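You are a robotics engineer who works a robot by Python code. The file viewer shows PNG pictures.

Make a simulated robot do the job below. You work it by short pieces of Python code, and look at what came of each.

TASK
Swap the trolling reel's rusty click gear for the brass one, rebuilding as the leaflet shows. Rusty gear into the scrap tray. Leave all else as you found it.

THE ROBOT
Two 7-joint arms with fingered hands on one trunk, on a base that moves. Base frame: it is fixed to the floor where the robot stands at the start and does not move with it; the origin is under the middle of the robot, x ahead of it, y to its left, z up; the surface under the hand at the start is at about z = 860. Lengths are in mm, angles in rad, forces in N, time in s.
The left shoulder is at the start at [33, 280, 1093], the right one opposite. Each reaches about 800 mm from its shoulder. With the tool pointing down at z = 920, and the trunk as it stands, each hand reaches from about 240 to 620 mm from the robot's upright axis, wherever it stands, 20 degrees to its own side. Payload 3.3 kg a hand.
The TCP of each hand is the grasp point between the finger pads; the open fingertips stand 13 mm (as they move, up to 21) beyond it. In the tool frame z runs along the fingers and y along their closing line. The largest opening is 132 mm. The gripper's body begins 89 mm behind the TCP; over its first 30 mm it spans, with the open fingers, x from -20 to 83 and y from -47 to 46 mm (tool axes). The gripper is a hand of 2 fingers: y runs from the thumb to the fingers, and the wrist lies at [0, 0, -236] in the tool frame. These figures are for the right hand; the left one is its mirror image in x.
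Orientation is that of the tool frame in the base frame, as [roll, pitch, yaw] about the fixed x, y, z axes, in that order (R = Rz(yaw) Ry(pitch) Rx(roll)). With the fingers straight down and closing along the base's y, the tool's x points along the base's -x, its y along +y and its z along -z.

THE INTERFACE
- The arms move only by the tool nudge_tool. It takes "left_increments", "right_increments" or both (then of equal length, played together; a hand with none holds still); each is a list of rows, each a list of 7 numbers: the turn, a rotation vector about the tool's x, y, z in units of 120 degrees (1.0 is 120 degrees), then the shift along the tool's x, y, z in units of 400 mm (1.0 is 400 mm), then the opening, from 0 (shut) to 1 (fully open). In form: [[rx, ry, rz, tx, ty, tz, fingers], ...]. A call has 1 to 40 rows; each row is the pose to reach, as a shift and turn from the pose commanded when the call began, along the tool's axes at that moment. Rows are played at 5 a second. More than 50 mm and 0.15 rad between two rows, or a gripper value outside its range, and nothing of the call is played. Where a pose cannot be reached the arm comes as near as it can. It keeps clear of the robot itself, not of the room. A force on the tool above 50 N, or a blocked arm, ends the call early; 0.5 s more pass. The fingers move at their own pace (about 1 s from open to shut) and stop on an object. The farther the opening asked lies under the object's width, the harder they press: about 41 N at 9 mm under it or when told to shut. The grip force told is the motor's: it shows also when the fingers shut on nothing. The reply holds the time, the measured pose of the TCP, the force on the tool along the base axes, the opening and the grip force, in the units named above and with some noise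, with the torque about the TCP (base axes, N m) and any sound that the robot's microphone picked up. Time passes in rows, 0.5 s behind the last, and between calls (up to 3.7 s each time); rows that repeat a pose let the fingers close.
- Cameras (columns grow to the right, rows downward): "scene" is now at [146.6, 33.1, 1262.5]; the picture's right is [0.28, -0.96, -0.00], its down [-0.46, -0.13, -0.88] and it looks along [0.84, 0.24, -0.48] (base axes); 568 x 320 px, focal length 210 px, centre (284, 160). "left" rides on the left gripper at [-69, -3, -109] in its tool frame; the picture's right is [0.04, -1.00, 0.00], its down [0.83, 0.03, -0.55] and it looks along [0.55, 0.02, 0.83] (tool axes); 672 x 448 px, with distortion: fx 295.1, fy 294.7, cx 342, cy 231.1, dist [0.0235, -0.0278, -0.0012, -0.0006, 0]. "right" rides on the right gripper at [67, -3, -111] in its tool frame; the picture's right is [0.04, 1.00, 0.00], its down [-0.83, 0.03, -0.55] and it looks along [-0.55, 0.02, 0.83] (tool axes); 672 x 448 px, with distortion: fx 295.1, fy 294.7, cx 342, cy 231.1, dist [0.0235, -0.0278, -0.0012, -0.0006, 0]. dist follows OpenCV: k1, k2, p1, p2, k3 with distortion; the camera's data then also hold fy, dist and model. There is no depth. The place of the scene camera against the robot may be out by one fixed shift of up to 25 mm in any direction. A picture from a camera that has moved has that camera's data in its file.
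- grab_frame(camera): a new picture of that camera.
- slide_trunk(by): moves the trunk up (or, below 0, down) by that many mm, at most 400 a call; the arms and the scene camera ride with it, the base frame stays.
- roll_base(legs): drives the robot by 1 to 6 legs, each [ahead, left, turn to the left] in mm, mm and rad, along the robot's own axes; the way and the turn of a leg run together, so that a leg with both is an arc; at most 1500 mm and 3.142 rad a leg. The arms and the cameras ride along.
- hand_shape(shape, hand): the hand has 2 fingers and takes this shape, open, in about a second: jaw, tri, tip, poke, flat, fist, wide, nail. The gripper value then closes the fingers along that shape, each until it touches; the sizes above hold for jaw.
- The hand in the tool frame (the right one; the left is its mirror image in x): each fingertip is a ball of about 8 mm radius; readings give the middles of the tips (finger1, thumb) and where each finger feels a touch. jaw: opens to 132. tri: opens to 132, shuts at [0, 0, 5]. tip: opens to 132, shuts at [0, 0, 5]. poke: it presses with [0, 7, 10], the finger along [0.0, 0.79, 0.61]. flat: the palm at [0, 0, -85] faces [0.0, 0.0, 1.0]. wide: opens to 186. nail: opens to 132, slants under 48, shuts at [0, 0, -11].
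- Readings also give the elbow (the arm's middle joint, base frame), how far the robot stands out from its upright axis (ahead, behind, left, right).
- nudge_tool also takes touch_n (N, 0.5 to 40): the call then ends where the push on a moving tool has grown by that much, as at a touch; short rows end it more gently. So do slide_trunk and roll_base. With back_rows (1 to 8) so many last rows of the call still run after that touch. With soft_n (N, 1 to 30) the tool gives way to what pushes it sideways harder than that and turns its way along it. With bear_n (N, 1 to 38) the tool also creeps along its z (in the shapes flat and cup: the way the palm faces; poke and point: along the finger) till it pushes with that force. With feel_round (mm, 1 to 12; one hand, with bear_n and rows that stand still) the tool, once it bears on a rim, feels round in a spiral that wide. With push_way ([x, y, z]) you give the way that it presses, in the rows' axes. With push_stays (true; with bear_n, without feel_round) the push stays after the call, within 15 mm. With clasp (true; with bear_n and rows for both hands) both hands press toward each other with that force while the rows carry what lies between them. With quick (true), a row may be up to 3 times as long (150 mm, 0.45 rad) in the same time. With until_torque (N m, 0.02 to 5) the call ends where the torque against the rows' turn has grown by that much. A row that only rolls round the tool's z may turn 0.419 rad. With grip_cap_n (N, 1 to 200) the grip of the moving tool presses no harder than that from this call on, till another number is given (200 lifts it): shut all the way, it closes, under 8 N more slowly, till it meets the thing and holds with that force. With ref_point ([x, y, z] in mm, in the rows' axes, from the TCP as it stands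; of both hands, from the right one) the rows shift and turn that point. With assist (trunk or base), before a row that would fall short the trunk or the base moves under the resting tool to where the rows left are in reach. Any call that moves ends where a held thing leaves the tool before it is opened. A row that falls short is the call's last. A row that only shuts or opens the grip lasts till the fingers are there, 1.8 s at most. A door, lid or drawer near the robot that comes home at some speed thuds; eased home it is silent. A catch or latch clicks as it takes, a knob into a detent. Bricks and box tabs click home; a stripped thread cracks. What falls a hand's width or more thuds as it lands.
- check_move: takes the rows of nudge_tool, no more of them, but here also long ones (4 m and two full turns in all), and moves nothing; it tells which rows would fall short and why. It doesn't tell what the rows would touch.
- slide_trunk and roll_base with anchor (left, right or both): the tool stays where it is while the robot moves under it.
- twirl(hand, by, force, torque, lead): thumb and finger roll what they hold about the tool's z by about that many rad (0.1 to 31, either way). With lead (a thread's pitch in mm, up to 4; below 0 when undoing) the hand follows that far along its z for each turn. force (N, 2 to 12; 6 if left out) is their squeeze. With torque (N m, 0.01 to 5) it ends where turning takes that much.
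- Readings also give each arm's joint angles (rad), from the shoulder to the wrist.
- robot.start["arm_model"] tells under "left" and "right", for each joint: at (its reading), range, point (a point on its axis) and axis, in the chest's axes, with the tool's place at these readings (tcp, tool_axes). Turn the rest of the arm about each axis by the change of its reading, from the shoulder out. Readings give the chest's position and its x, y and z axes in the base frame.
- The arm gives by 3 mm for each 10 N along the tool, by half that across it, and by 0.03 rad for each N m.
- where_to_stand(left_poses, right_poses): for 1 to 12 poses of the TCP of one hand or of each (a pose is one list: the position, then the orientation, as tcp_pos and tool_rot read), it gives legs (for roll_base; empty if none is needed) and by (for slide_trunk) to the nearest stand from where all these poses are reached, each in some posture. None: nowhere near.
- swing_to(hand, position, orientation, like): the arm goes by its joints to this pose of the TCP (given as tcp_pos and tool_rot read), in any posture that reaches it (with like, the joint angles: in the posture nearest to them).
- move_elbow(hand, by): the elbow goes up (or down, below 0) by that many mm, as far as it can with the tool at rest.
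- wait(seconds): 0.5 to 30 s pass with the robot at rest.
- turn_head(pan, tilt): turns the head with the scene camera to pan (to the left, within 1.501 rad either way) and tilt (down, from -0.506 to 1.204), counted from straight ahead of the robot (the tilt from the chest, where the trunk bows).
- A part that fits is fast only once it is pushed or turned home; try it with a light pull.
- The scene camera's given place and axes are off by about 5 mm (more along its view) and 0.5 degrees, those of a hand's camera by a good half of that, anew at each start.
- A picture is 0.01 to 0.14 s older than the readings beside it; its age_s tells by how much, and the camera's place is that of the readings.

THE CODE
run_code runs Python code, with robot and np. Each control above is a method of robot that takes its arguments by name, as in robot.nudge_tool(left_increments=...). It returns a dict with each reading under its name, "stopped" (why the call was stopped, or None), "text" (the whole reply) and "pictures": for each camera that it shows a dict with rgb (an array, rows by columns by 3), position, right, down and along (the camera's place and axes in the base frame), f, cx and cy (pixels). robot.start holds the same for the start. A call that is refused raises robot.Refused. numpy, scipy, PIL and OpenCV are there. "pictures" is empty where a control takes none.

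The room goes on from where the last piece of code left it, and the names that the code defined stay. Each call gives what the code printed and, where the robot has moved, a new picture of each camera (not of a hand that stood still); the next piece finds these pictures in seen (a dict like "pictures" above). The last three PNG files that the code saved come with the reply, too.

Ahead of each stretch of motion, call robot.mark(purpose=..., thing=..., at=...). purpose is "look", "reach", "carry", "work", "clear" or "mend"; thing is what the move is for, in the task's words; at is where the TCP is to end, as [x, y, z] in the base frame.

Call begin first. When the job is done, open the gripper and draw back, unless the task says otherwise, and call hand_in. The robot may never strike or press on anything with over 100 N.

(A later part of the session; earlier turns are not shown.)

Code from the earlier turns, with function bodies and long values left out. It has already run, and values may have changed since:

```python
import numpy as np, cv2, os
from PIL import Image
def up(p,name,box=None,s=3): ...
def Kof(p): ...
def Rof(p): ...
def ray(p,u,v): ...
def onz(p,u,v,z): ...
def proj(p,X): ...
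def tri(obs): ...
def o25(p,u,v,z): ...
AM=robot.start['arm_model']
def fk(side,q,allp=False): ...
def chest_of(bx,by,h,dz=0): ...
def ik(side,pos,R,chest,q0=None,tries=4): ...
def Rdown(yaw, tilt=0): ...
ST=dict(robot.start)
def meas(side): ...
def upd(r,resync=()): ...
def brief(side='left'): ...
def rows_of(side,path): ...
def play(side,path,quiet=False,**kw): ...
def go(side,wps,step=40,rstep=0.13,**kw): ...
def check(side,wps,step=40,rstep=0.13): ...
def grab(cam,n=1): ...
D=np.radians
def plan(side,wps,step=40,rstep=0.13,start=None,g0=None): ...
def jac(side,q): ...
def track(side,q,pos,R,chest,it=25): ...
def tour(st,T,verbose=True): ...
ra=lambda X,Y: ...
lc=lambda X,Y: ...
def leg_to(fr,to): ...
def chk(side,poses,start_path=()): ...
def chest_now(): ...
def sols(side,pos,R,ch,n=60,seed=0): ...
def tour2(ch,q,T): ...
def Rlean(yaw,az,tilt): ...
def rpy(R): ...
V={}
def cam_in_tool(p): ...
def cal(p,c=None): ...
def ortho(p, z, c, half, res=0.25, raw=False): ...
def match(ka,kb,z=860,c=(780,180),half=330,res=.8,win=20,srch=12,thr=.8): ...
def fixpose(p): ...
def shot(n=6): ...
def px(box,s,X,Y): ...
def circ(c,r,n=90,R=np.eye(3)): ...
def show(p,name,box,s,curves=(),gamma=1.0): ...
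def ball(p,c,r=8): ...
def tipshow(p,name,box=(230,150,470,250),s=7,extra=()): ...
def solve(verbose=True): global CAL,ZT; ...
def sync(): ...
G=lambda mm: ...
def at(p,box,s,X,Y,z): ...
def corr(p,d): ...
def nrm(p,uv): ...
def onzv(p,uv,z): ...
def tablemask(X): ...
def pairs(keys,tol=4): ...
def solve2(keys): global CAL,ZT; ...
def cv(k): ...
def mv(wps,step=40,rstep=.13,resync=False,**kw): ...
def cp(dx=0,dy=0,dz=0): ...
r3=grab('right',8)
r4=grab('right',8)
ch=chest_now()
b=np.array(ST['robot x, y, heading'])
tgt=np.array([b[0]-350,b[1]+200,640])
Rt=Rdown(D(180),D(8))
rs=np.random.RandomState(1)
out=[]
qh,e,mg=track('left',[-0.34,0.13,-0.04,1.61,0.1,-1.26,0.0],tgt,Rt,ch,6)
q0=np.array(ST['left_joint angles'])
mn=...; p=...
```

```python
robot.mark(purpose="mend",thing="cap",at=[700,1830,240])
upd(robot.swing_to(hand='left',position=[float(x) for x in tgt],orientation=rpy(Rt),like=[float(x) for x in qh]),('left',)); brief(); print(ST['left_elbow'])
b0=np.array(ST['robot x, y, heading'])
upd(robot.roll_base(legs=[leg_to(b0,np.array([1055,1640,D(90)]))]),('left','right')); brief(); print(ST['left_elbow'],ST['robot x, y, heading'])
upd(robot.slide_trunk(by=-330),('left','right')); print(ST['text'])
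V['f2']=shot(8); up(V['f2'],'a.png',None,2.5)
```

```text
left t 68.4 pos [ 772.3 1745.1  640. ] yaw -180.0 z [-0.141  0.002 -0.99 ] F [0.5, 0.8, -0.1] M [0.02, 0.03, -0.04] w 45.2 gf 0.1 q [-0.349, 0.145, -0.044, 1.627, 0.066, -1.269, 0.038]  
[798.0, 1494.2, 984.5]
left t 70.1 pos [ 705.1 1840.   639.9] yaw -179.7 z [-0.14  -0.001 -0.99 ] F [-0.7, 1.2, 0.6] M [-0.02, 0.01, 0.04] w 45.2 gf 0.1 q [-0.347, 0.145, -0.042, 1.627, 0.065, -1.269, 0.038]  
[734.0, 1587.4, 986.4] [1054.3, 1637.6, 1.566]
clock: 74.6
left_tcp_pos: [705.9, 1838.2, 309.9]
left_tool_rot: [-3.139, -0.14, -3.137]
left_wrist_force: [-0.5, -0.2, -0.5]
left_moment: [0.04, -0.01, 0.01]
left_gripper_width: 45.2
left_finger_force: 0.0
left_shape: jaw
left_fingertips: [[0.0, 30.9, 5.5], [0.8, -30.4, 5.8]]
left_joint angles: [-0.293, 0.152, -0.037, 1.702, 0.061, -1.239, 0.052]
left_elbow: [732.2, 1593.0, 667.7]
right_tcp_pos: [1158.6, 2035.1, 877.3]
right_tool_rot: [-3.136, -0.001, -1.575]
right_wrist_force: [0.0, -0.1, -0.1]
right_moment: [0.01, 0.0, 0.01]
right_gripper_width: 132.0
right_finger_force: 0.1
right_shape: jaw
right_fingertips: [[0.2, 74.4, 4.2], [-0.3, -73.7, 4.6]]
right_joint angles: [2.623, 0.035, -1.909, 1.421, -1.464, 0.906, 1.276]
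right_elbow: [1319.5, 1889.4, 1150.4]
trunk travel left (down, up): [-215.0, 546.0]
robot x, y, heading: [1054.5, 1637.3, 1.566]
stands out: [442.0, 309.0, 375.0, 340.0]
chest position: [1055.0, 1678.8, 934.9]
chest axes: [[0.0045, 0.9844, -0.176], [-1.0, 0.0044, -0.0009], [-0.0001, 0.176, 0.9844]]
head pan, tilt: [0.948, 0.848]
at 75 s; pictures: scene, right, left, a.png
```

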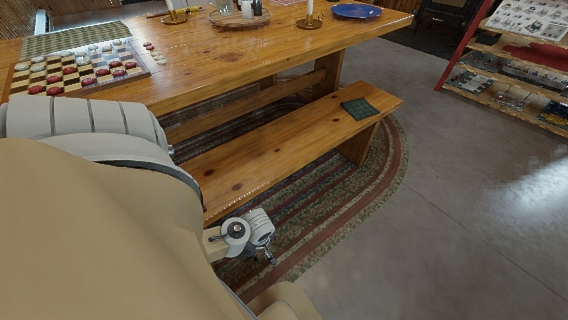

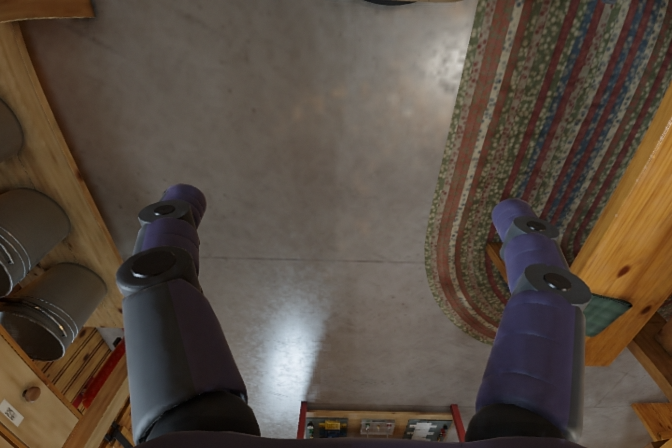

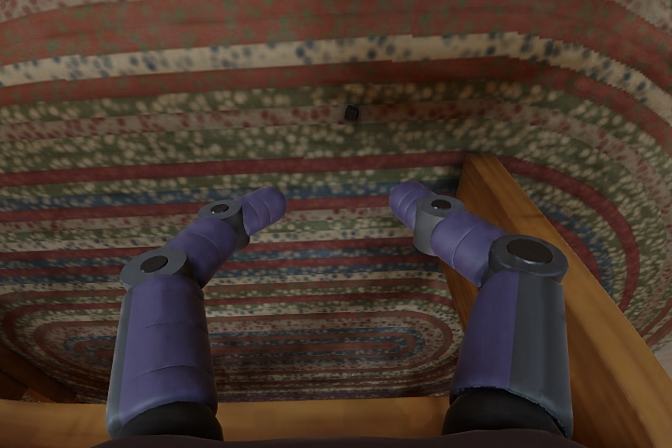

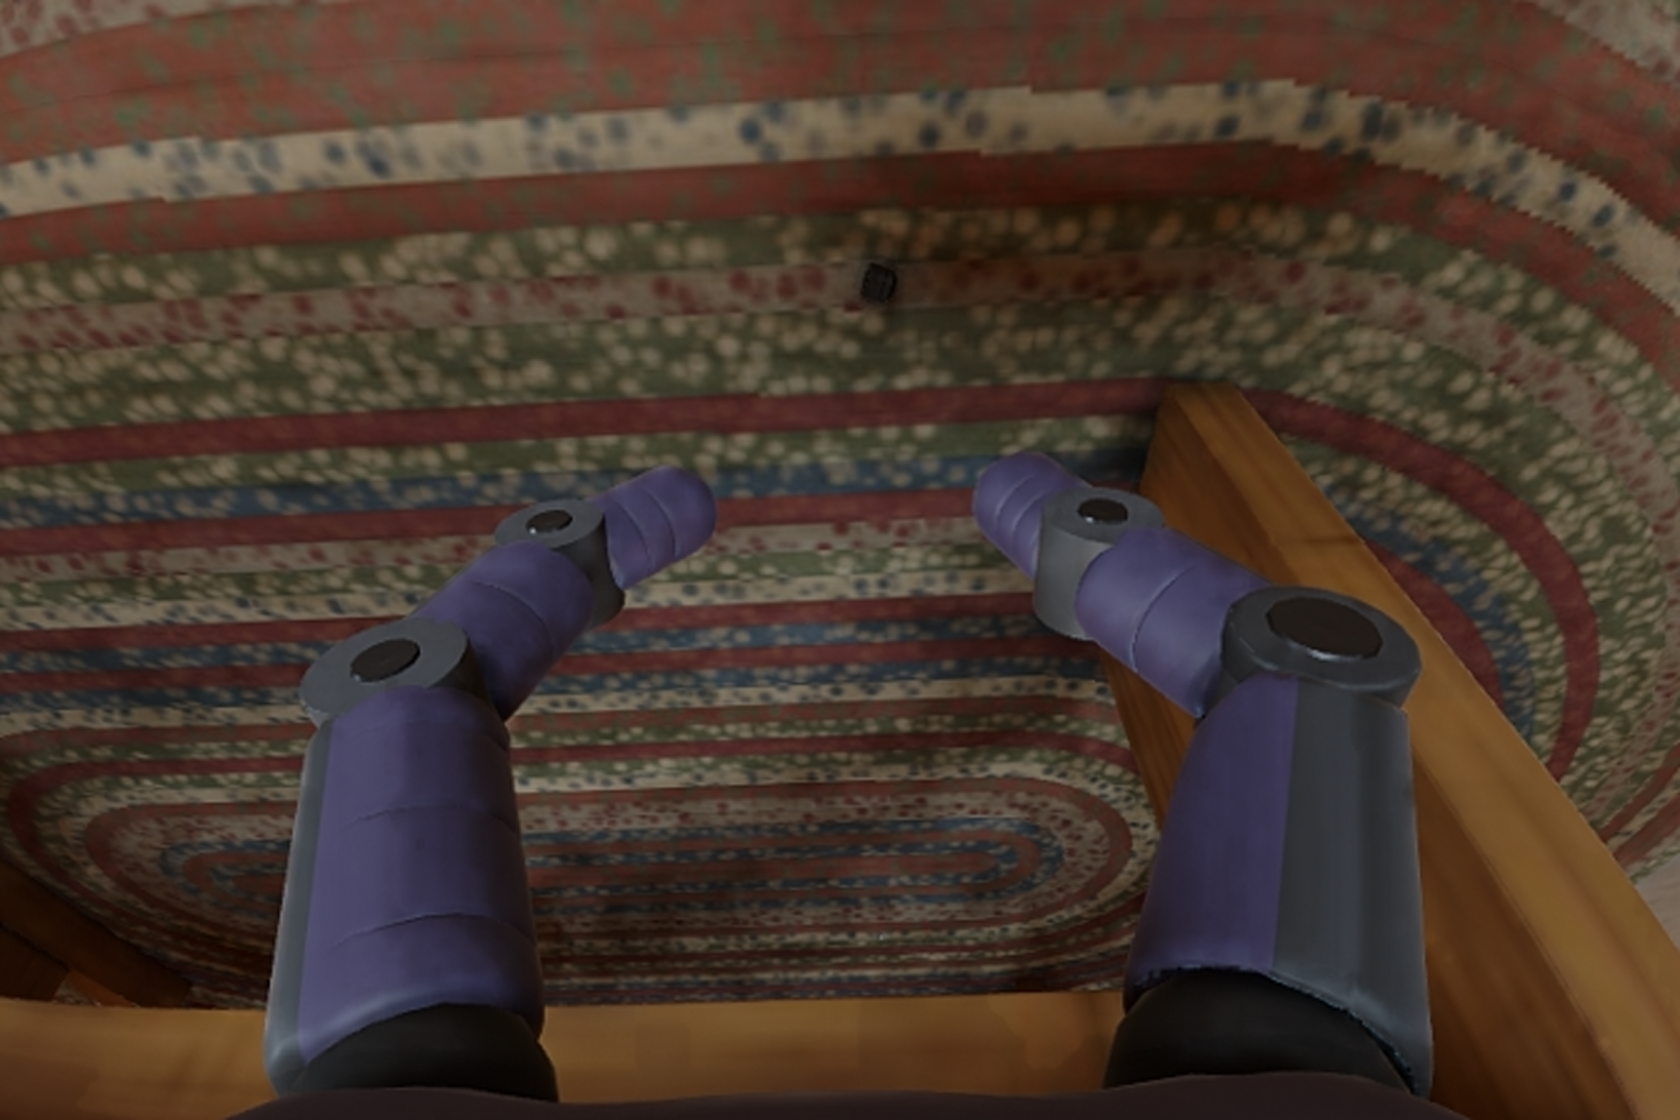

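```python
print(o25(cal(V['f2']),878,283,10))
robot.mark(purpose="mend",thing="cap",at=[705,1838,100])
upd(robot.slide_trunk(by=-208),('left','right')); print(ST['text'])
V['f3']=shot(12); p=cal(V['f3'])
Image.fromarray((255*(ortho(p,10,(636,1822),50,.1)/255.)**.55).astype(np.uint8)).save('a.png')
```

```text
[ 635.11  1824.072   10.   ]
clock: 77.7
left_tcp_pos: [705.6, 1837.2, 103.4]
left_tool_rot: [3.139, -0.138, -3.136]
left_wrist_force: [1.1, -0.3, 0.0]
left_moment: [-0.03, -0.01, 0.0]
left_gripper_width: 45.2
left_finger_force: 0.1
left_shape: jaw
left_fingertips: [[0.0, 30.9, 5.5], [0.8, -30.4, 5.8]]
left_joint angles: [-0.199, 0.169, -0.042, 1.799, 0.068, -1.173, 0.082]
left_elbow: [724.9, 1599.8, 468.3]
right_tcp_pos: [1158.8, 2035.2, 669.7]
right_tool_rot: [-3.133, -0.003, -1.575]
right_wrist_force: [0.0, -0.6, -0.7]
right_moment: [0.03, 0.03, -0.03]
right_gripper_width: 132.0
right_finger_force: 0.1
right_shape: jaw
right_fingertips: [[0.2, 74.4, 4.2], [-0.3, -73.7, 4.6]]
right_joint angles: [2.904, 0.133, -1.738, 1.669, -1.459, 0.885, 1.506]
right_elbow: [1346.9, 1930.7, 945.8]
trunk travel left (down, up): [-7.0, 754.0]
robot x, y, heading: [1054.5, 1637.3, 1.566]
stands out: [438.0, 309.0, 381.0, 347.0]
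chest position: [1055.0, 1729.9, 726.5]
chest axes: [[0.0044, 0.9075, -0.42], [-1.0, 0.0044, -0.0008], [0.0011, 0.42, 0.9075]]
head pan, tilt: [0.948, 0.848]
at 78 s; pictures: scene, right, left, a.png
```

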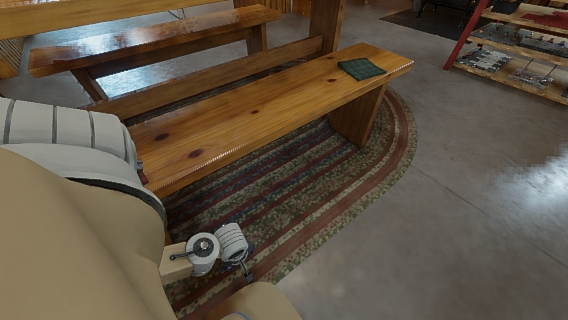

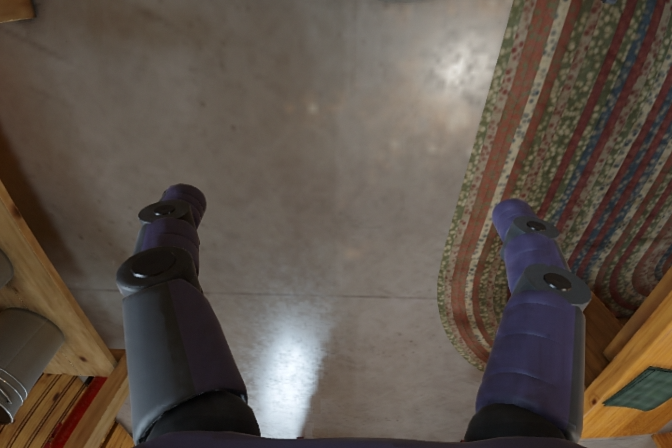

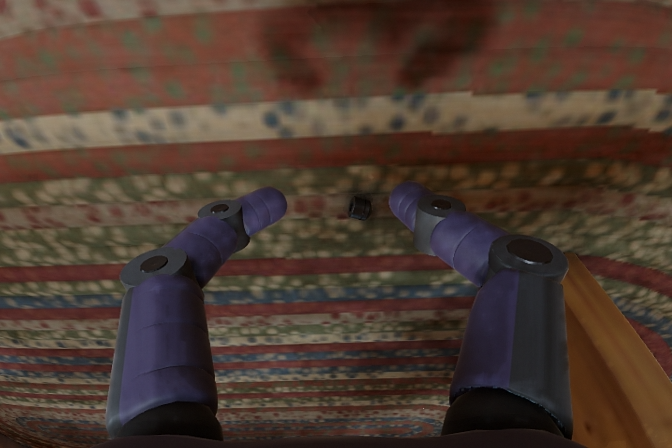

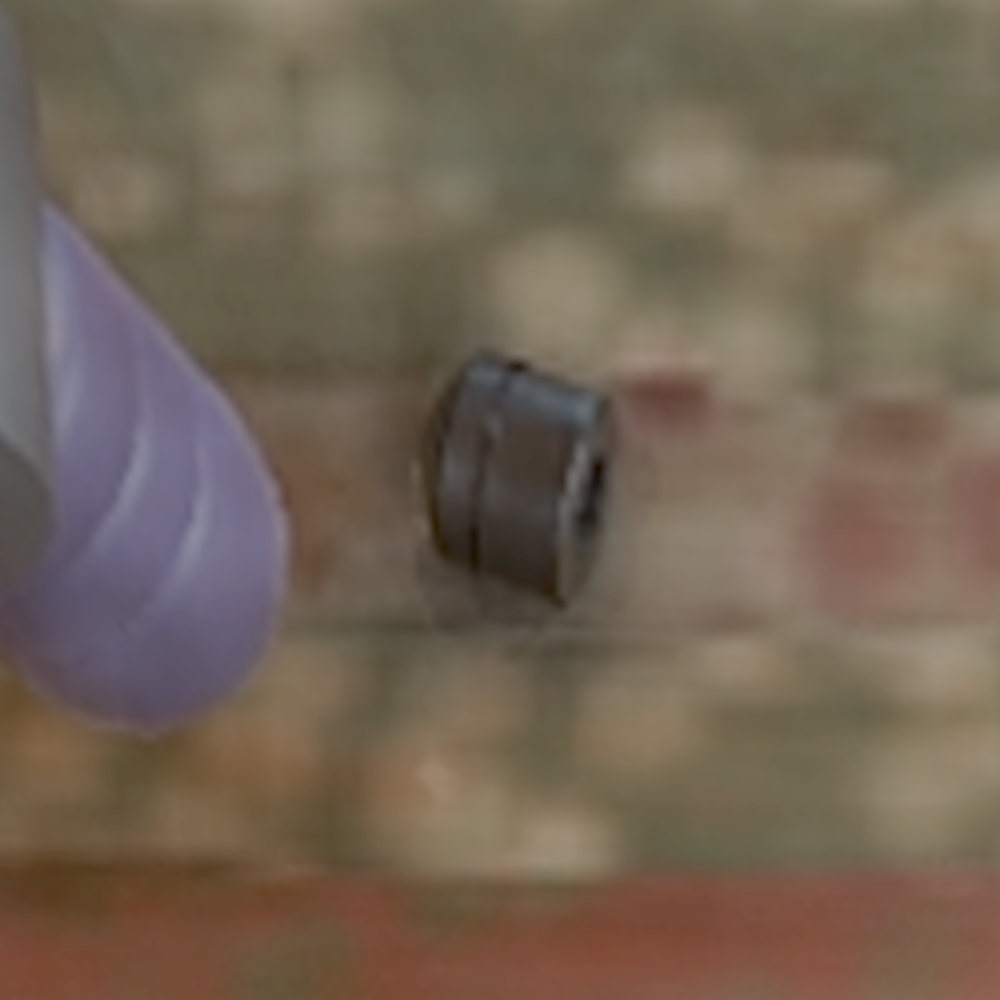

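```python
p2,p3=cal(V['f2']),cal(V['f3'])
X3=np.array([636-50+47.8,1822-50+50.8,10]); print(X3, tri([(p2,878/2.5-.3,283/2.5-.3),(p3,*proj(p3,X3)[0])]))
Rf=Rdown(D(78),D(20))
w=[dict(p=[637,1818,50],R=Rf,g=G(34))]
t=check('left',w+[dict(p=[634,1823,10])],rstep=.14)
if 'short' not in t:
    robot.mark(purpose="mend",thing="cap",at=[634,1823,14])
    mv(w,rstep=.14); print(ST['left_elbow'])
    V['f4']=shot(12); p=cal(V['f4'])
    Image.fromarray((255*(ortho(p,10,(636,1822),50,.1)/255.)**.55).astype(np.uint8)).save('a.png')
```

```text
[ 633.8 1822.8   10. ] (array([ 637.285, 1823.838,   14.627]), [np.float64(0.76041383855713), np.float64(0.7604138385572916)])
every row is in reach
left fingertips at the last pose, as now bent (base frame): [[664.0, 1820.0, 4.0], [604.0, 1833.0, 4.0]]
left t 80.5 pos [ 657.9 1823.    59.9] yaw 102.7 z [ 0.028  0.261 -0.965] F [0.1, -0.1, -0.3] M [0.01, -0.01, -0.01] w 35.4 gf 0.0 q [-0.265, 0.59, -0.223, 1.51, -0.164, -0.419, -0.668] STOP stopped in row 12 (left hand): the arm was blocked (forearm on something outside); the commanded pose is now the measured one
   | left joints allow a turn about the tool's z of: [2.967, -2.793]
   | the left forearm leant on something, up to 43 N
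   | hardest press of base, trunk or arm so far: 39 N
   | stops so far: 1
   | stopped in row 12 (left hand): the arm was blocked (forearm on something outside); the commanded pose is now the measured one
   cam-tcp [ 659.35 1821.83   60.08] yaw 102.74 lean [ 28.8 259.8] cmd [ 657.9 1823.    59.9] tips [[-0.3, 24.9, 5.0], [-0.5, -26.2, 4.6]]
[617.6, 1610.5, 512.4]
at 80 s; hardest press of base, trunk or arm so far: 39 N; pictures: scene, left, a.png
```

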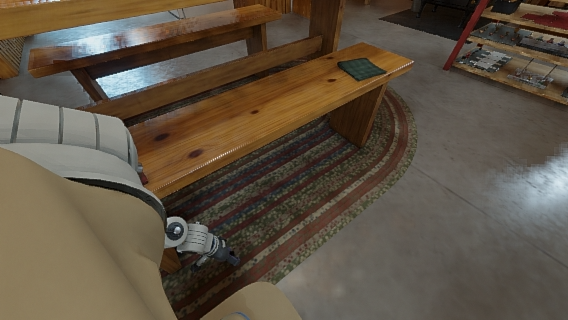

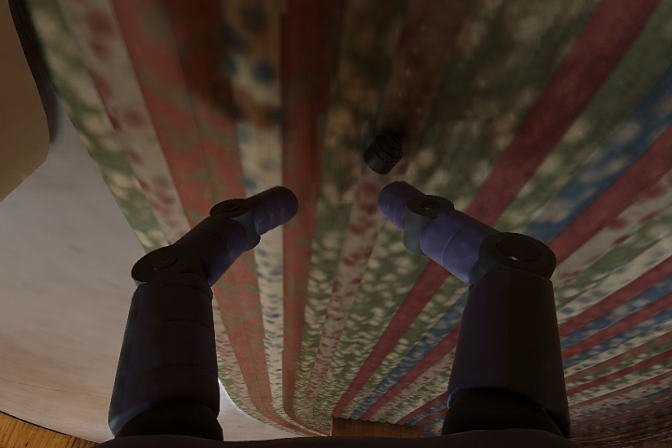

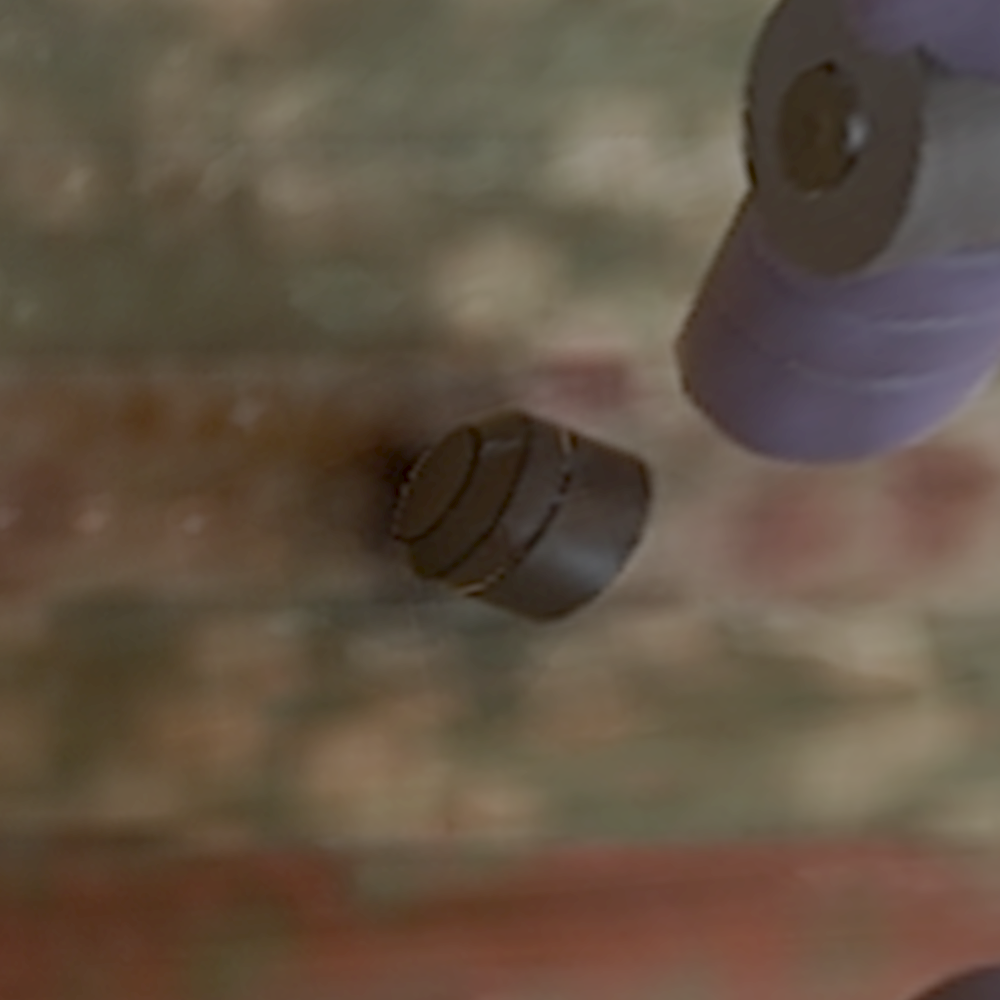

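```python
for z in(0,4,8):
    M=match('f3','f4',z=z,c=(650,1830),half=110,res=.5,win=22,srch=14,thr=.7)
    d=np.array([(m[5]-m[4])[:2] for m in M]); print(z,len(M),np.median(d,0) if len(M) else None)
p3,p4=cal(V['f3']),cal(V['f4'])
def o2w(p,c,half,res,X,Y,z0,z): return onz(p,*proj(p,[c[0]-half+Y*res,c[1]-half+X*res,z0])[0],z)
for z in(8.5,12.5,16.5):
    print(z,'hole',o2w(p3,(636,1822),50,.1,592,492,10,z),'top',o2w(p4,(636,1822),50,.1,434,483,10,z),'rim ends',o2w(p3,(636,1822),50,.1,606,385,10,z),o2w(p3,(636,1822),50,.1,562,604,10,z))
ch=chest_now(); Rf=Rdown(D(74),D(18)); out=[]
for k in range(80):
    q,e,mg=track('left',np.r_[rs.uniform(-.6,.6),rs.uniform(-.3,.5),rs.uniform(-1,1.5),1.1,rs.uniform(-1,1),rs.uniform(-1,.5),rs.uniform(-2.5,0)],(636,1819,32),Rf,ch,7)
    if e<.003 and not any(np.abs(q-o[0]).max()<.15 for o in out): out.append((q,mg,ch[0]+ch[1]@fk('left',q,True)[2][3]))
for q,mg,el in sorted(out,key=lambda o:-o[2][0]): print(q.round(2),round(mg,2),el.round())
```

```text
0 36 [ 3.437 -0.064]
4 40 [ 1.275 -2.605]
8 40 [-0.984 -5.077]
8.5 hole [ 634.06  1831.174    8.5  ] top [ 633.972 1816.271    8.5  ] rim ends [ 623.277 1832.585    8.5  ] [ 645.347 1828.151    8.5  ]
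12.5 hole [ 637.099 1831.243   12.5  ] top [ 634.847 1813.948   12.5  ] rim ends [ 626.538 1832.625   12.5  ] [ 648.155 1828.282   12.5  ]
16.5 hole [ 640.138 1831.312   16.5  ] top [ 635.723 1811.626   16.5  ] rim ends [ 629.798 1832.665   16.5  ] [ 650.962 1828.412   16.5  ]
[ 0.05 -0.03  0.98  1.13 -0.74 -0.61 -2.26] 0.37 [ 762. 1652.  444.]
[-0.04  0.06  0.74  1.14 -0.69 -0.48 -2.04] 0.47 [ 737. 1634.  453.]
[-0.12  0.2   0.48  1.16 -0.6  -0.36 -1.8 ] 0.6 [ 706. 1621.  466.]
[-0.15  0.28  0.32  1.18 -0.53 -0.3  -1.66] 0.68 [ 687. 1618.  473.]
[-0.17  0.44  0.03  1.2  -0.38 -0.21 -1.4 ] 0.84 [ 650. 1621.  488.]
[-0.16  0.54 -0.16  1.21 -0.27 -0.17 -1.24] 0.95 [ 628. 1629.  497.]
[-0.13  0.64 -0.35  1.22 -0.17 -0.14 -1.09] 1.02 [ 610. 1641.  504.]
[-0.1   0.7  -0.51  1.22 -0.08 -0.13 -0.98] 1.06 [ 598. 1652.  508.]
[-0.01  0.79 -0.75  1.23  0.04 -0.13 -0.82] 1.14 [ 583. 1671.  514.]
[ 0.08  0.84 -0.96  1.22  0.13 -0.14 -0.69] 1.19 [ 574. 1689.  516.]
at 80 s; hardest press of base, trunk or arm so far: 39 N; pictures: none, as the robot has not moved
```

```python
Rf=Rdown(D(71),D(18)); hov=np.array([634.5,1815.5,41])
qh,e,mg=track('left',[-0.0,0.02,0.85,1.2,-0.72,-0.58,-2.2],hov,Rf,ch,6); q0=np.array(ST['left_joint angles']); print(qh,e)
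ok=True
for s in np.linspace(0,1,7):
    p,R,pts=fk('left',q0+(qh-q0)*s,True); P_=ch[0]+ch[1]@p; el=ch[0]+ch[1]@pts[3]; wr=ch[0]+ch[1]@pts[5]
    xs=wr[0]+(el[0]-wr[0])*(420-wr[2])/(el[2]-wr[2]); print(round(s,2),P_.round(),'elbow',el.round(),'wrist',wr.round(),'x at seat',round(xs))
    ok&=P_[2]>36
if ok:
    upd(robot.swing_to(hand='left',position=[float(x) for x in hov],orientation=rpy(Rf),like=[float(x) for x in qh]),('left',)); brief(); print(ST['left_elbow'])
    V['f5']=shot(12); p=cal(V['f5']); print(p['tcp'])
    Image.fromarray((255*(ortho(p,11,(636,1822),30,.06)/255.)**.5).astype(np.uint8)).save('a.png')
```

```text
[-0.014  0.016  0.88   1.173 -0.776 -0.572 -2.161] 1.1112995967662272e-12
0.0 [ 659. 1822.   64.] elbow [ 618. 1611.  514.] wrist [ 652. 1759.  292.] x at seat 633
0.17 [ 633. 1846.   62.] elbow [ 638. 1613.  499.] wrist [ 636. 1780.  289.] x at seat 637
0.33 [ 612. 1856.   61.] elbow [ 658. 1616.  486.] wrist [ 620. 1790.  287.] x at seat 645
0.5 [ 599. 1855.   58.] elbow [ 679. 1621.  474.] wrist [ 607. 1791.  285.] x at seat 659
0.67 [ 598. 1846.   53.] elbow [ 702. 1626.  465.] wrist [ 600. 1782.  281.] x at seat 677
0.83 [ 610. 1831.   47.] elbow [ 725. 1631.  456.] wrist [ 600. 1766.  274.] x at seat 700
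1.0 [ 634. 1815.   41.] elbow [ 749. 1637.  450.] wrist [ 611. 1746.  266.] x at seat 726
left t 82.8 pos [ 636.2 1815.9   40.4] yaw 71.2 z [ 0.1    0.292 -0.951] F [0.5, -0.4, 0.6] M [0.0, 0.02, 0.02] w 35.5 gf 0.0 q [-0.042, 0.024, 0.845, 1.201, -0.778, -0.553, -2.114]  
   | the left forearm leant on something, up to 14 N
   | hardest press of base, trunk or arm so far: 39 N
   | stops so far: 1
[747.6, 1632.3, 452.6]
[ 633.974 1816.054   41.358]
at 83 s; hardest press of base, trunk or arm so far: 39 N; pictures: scene, left, a.png
```

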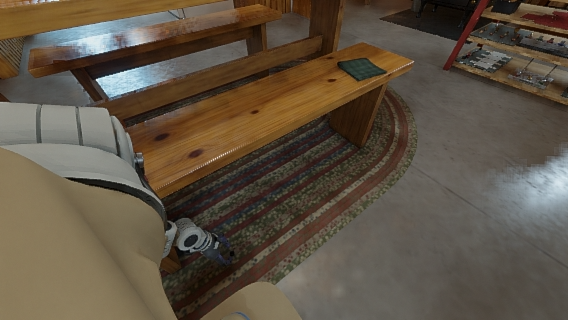

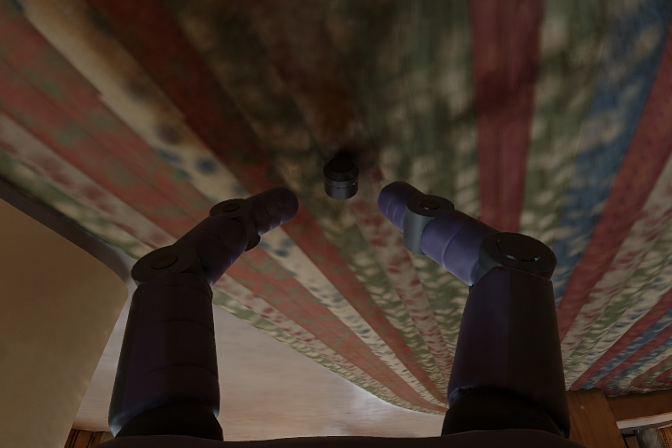

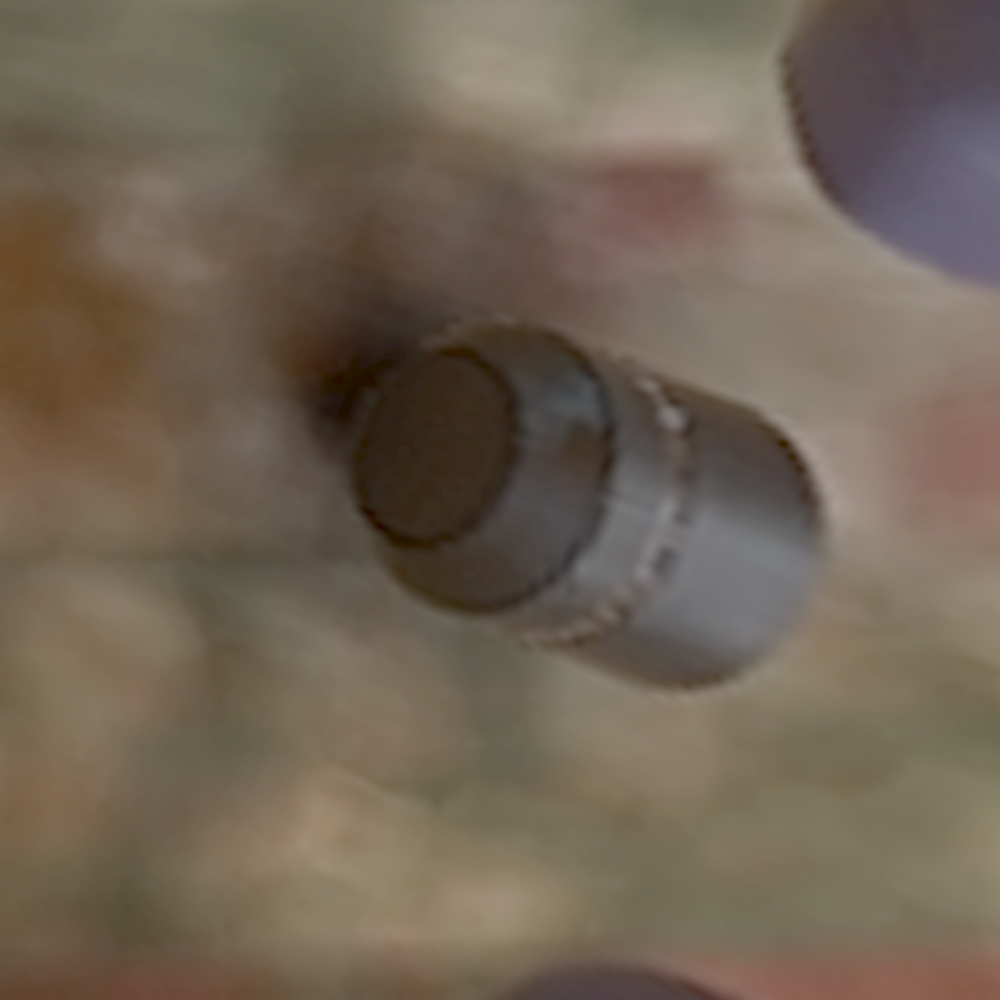

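```python
robot.mark(purpose="mend",thing="cap",at=[637,1826,14])
mv([dict(p=cp(1.8,10.6,-19),n=2),dict(p=cp(1.8,10.6,-30),n=7)],touch_n=2); print(ST['left_elbow'])
V['f6']=shot(12); p=cal(V['f6'])
im=tipshow(V['f6'],None,(270,140,410,260),9); Image.fromarray((255*(im/255.)**.7).astype(np.uint8)).save('a.png')
```

```text
left t 85.0 pos [ 634.5 1825.9   19. ] yaw 71.2 z [ 0.1    0.292 -0.951] F [0.6, -0.3, -0.4] M [0.01, -0.03, -0.02] w 34.4 gf 0.0 q [0.024, 0.066, 0.796, 1.045, -0.698, -0.494, -2.173] STOP stopped in row 6 (left hand): the force on the tool changed by as much as was asked; the commanded pose now lies on the row's line, as far along as the tool got
   | left joints allow a turn about the tool's z of: [3.142, -6.283]
   | hardest press of base, trunk or arm so far: 39 N
   | stops so far: 1
   | stopped in row 6 (left hand): the force on the tool changed by as much as was asked; the commanded pose now lies on the row's line, as far along as the tool got
   cam-tcp [ 634.59 1826.63   18.68] yaw 71.18 lean [100.  292.1] cmd [ 634.5 1825.9   19. ] tips [[0.1, 24.3, 4.7], [0.4, -24.5, 5.7]]
[732.5, 1652.3, 444.5]
at 85 s; hardest press of base, trunk or arm so far: 39 N; pictures: scene, left, a.png
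```

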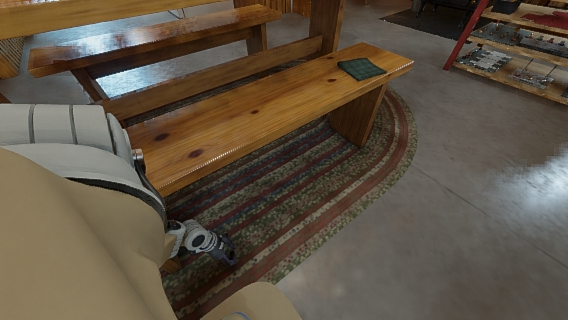

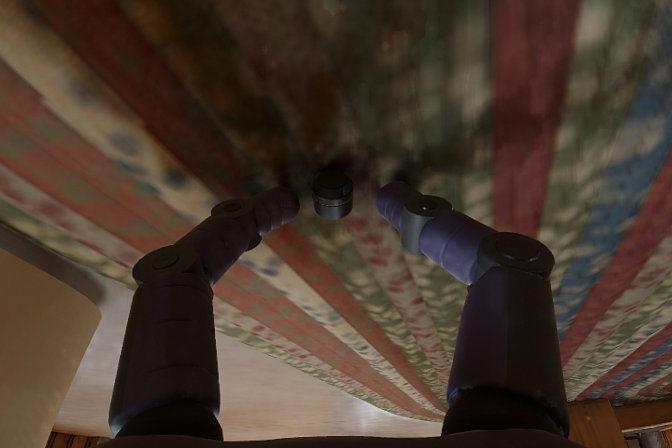

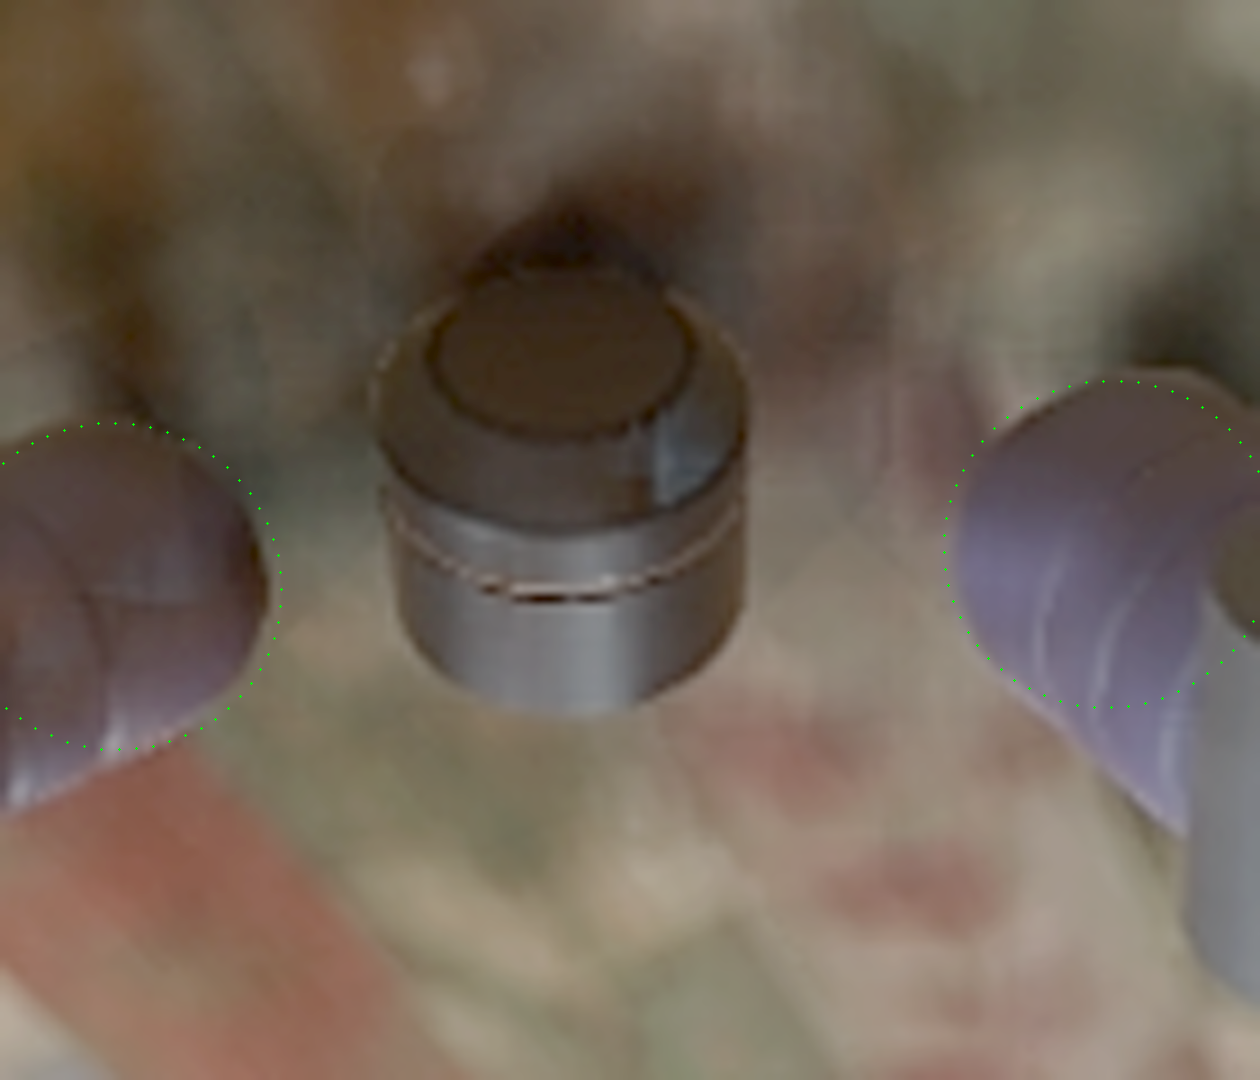

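```python
p=cal(V['f6']); u=px((270,140),9,563,398); dr=ray(p,*u)
for d in(16.5,17,17.5,18):
    dep=d*295/41.9; X=p['position']+dr*dep/(dr@p['along']); print(d,X,'tool',p['R'].T@(X-p['tcp']))
print('tips',p['tcp']+p['R']@[0,0,5.2])
for ka,kb in[('f5','f6'),('f4','f6'),('f4','f5')]:
  for z in(2,6):
    M=match(ka,kb,z=z,c=(640,1830),half=110,res=.5,win=20,srch=12,thr=.75)
    d=np.array([np.r_[m[4][:2],(m[5]-m[4])[:2]] for m in M]); print(ka,kb,z,len(M),np.median(d[:,2:],0),np.std(d[:,2:],0))
```

```text
16.5 [ 631.453 1813.405   18.275] tool [-12.999   1.3    -3.788]
17 [ 632.397 1815.636   15.657] tool [-11.51    1.472  -0.551]
17.5 [ 633.34  1817.867   13.038] tool [-10.02    1.643   2.685]
18 [ 634.283 1820.098   10.419] tool [-8.53   1.815  5.922]
tips [ 635.111 1828.152   13.739]
f5 f6 2 66 [ 0.262 -0.82 ] [0.461 0.781]
f5 f6 6 63 [ 0.006 -1.35 ] [0.503 0.719]
f4 f6 2 29 [-1.814  2.326] [0.421 0.897]
f4 f6 6 40 [-4.055  0.739] [0.443 0.573]
f4 f5 2 42 [-2.082  2.948] [0.346 0.544]
f4 f5 6 50 [-4.01   2.245] [0.311 0.336]
at 85 s; hardest press of base, trunk or arm so far: 39 N; pictures: none, as the robot has not moved
```

```python
mv([dict(p=cp(-.4,-5.7,.7),n=2,g=G(28)),dict(g=0,n=1)],grip_cap_n=5); print(ST['left_elbow'])
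V['f7']=shot(12); im=tipshow(V['f7'],None,(270,140,410,260),9); Image.fromarray((255*(im/255.)**.7).astype(np.uint8)).save('a.png')
```

```text
left t 86.8 pos [ 636.4 1820.6   18.6] yaw 71.2 z [ 0.1    0.292 -0.951] F [0.3, -0.7, -0.1] M [0.0, -0.02, -0.04] w 13.6 gf 5.3 q [0.009, 0.063, 0.798, 1.051, -0.703, -0.483, -2.171]  
   | left joints allow a turn about the tool's z of: [3.142, -6.283]
   | hardest press of base, trunk or arm so far: 39 N
   | stops so far: 1
   cam-tcp [ 636.98 1820.47   19.17] yaw 71.37 lean [100.9 291.6] cmd [ 634.1 1820.2   19.7] tips [[-0.1, 14.2, 5.2], [-0.1, -15.9, 5.1]]
[737.7, 1647.9, 446.2]
at 87 s; hardest press of base, trunk or arm so far: 39 N; pictures: scene, left, a.png
```

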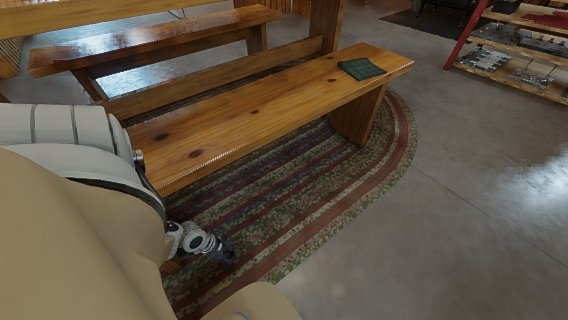

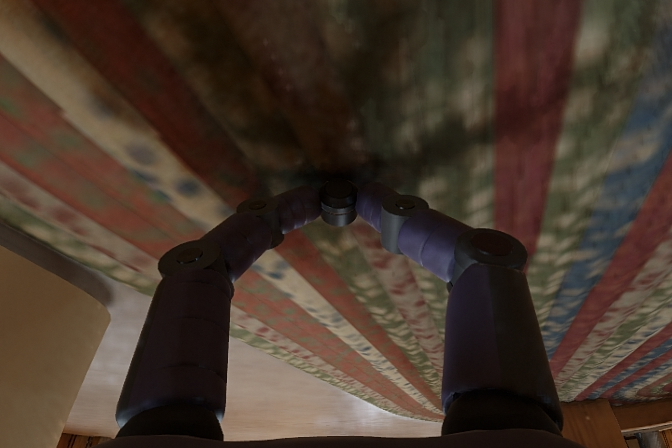

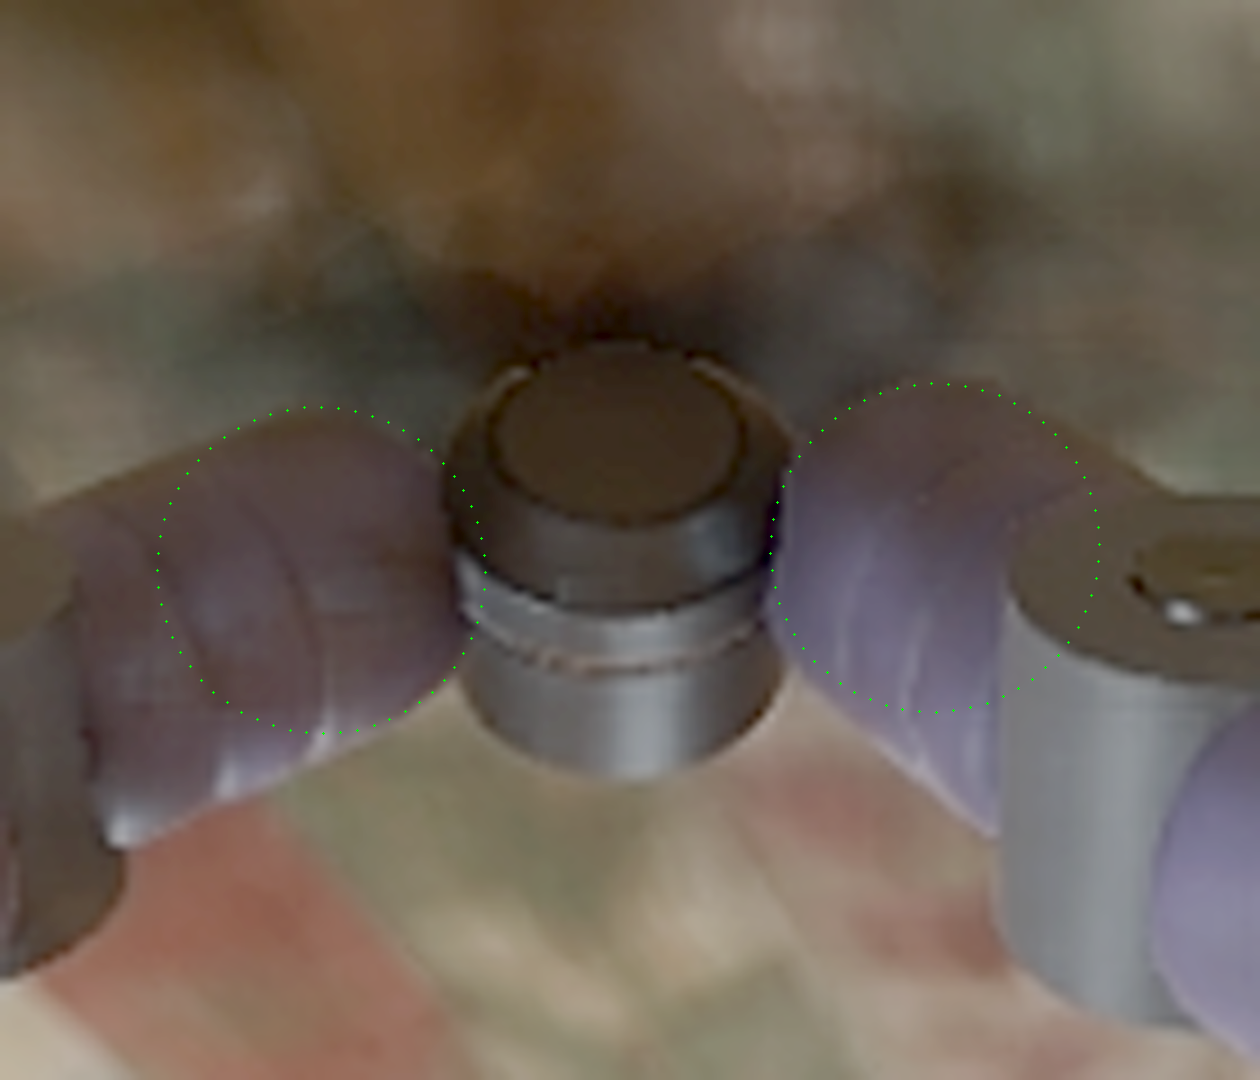

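```python
robot.mark(purpose="mend",thing="cap",at=[715,1830,600])
mv([dict(p=cp(3,0,14),n=2),dict(p=[715,1832,80],n=4)]); print(ST['left_elbow'])
V['f8']=shot(8)
def cmp(keys,box=(295,160,385,240),s=7,name='a.png',gam=.55):
    Image.fromarray(np.hstack([show(V[k],None,box,s,[(np.array([[u,v] for u in range(box[0]+5,box[2],10) for v in range(box[1]+5,box[3],10)],float),(0,255,0))],gam) for k in keys])).save(name)
cmp(['f7','f8'])
```

```text
left t 88.9 pos [ 715.7 1831.7   80.4] yaw 71.3 z [ 0.099  0.291 -0.952] F [0.3, 0.2, 0.1] M [-0.02, -0.01, 0.03] w 14.0 gf 5.1 q [-0.26, -0.04, 0.466, 1.621, -0.574, -0.625, -1.829]  
   | left joints allow a turn about the tool's z of: [2.269, -0.175]
   | hardest press of base, trunk or arm so far: 39 N
   | stops so far: 1
   cam-tcp [ 716.57 1831.39   79.69] yaw 71.28 lean [ 99.9 291.1] cmd [ 715. 1832.   80.] tips [[-0.1, 14.2, 5.2], [-0.3, -14.5, 5.6]]
[775.4, 1582.1, 478.9]
at 89 s; hardest press of base, trunk or arm so far: 39 N; pictures: scene, left, a.png
```

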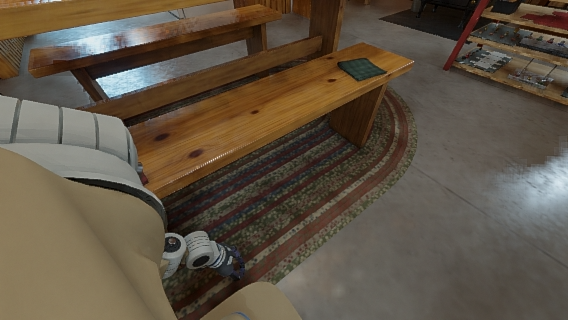

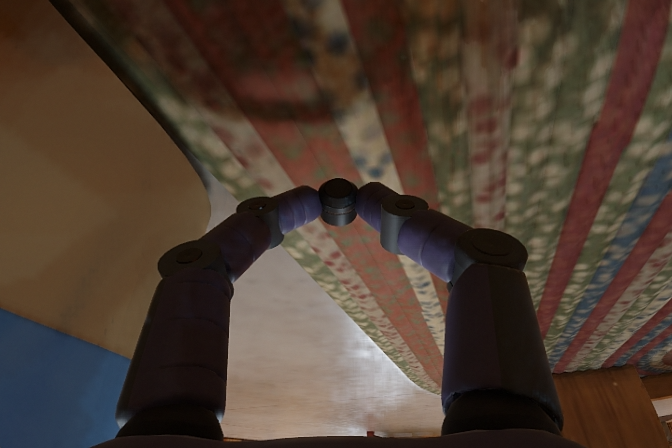

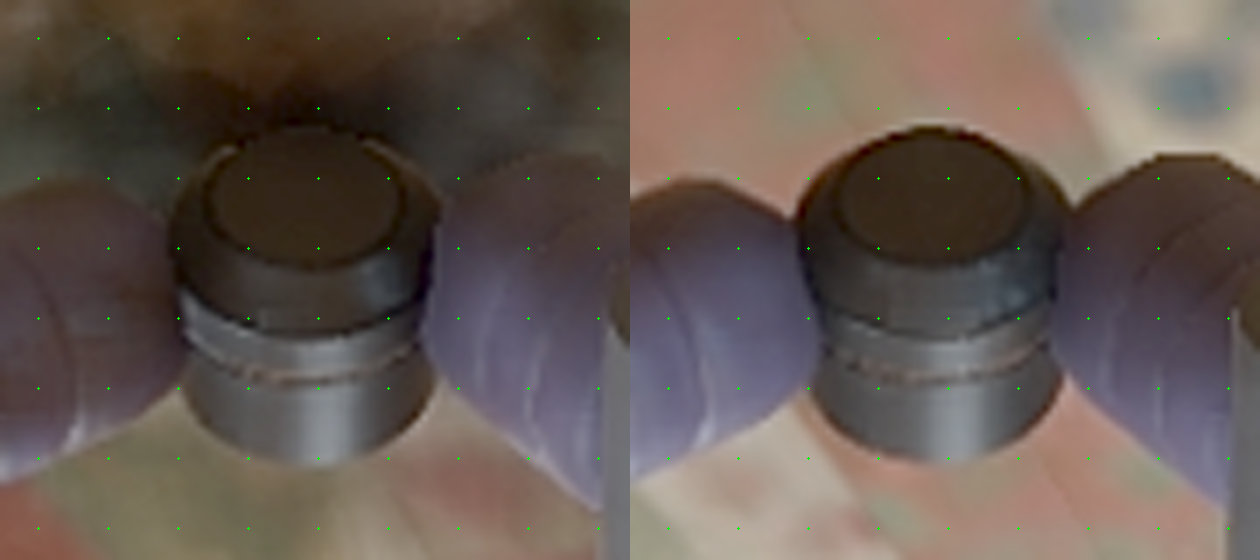

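```python
upd(robot.slide_trunk(by=400),('left','right')); brief(); print(ST['left_elbow'])
if not ST['stopped']:
    upd(robot.slide_trunk(by=1263-ST['chest position'][2]),('left','right')); brief(); print(ST['left_elbow'],ST['chest position'],ST['right_tcp_pos'])
V['f9']=shot(8); cmp(['f8','f9'])
```

```text
left t 94.5 pos [ 715.6 1832.   479.9] yaw 71.0 z [ 0.097  0.288 -0.953] F [-0.9, 0.3, -0.2] M [0.0, 0.0, -0.04] w 13.3 gf 5.2 q [-0.468, 0.44, -0.136, 1.548, -0.34, -0.593, -1.26]  
   | hardest press of base, trunk or arm so far: 39 N
   | stops so far: 1
[655.6, 1566.5, 881.4]
left t 96.7 pos [ 716.4 1832.7  614.5] yaw 71.0 z [ 0.097  0.288 -0.953] F [-0.3, 0.4, 0.3] M [-0.04, -0.05, -0.01] w 13.3 gf 5.0 q [-0.387, 0.656, -0.48, 1.539, -0.22, -0.548, -0.974]  
   | hardest press of base, trunk or arm so far: 39 N
   | stops so far: 1
[606.5, 1594.3, 1036.0] [1051.4, 1645.2, 1262.3] [1157.5, 2036.1, 1204.6]
at 97 s; hardest press of base, trunk or arm so far: 39 N; pictures: scene, right, left, a.png
```

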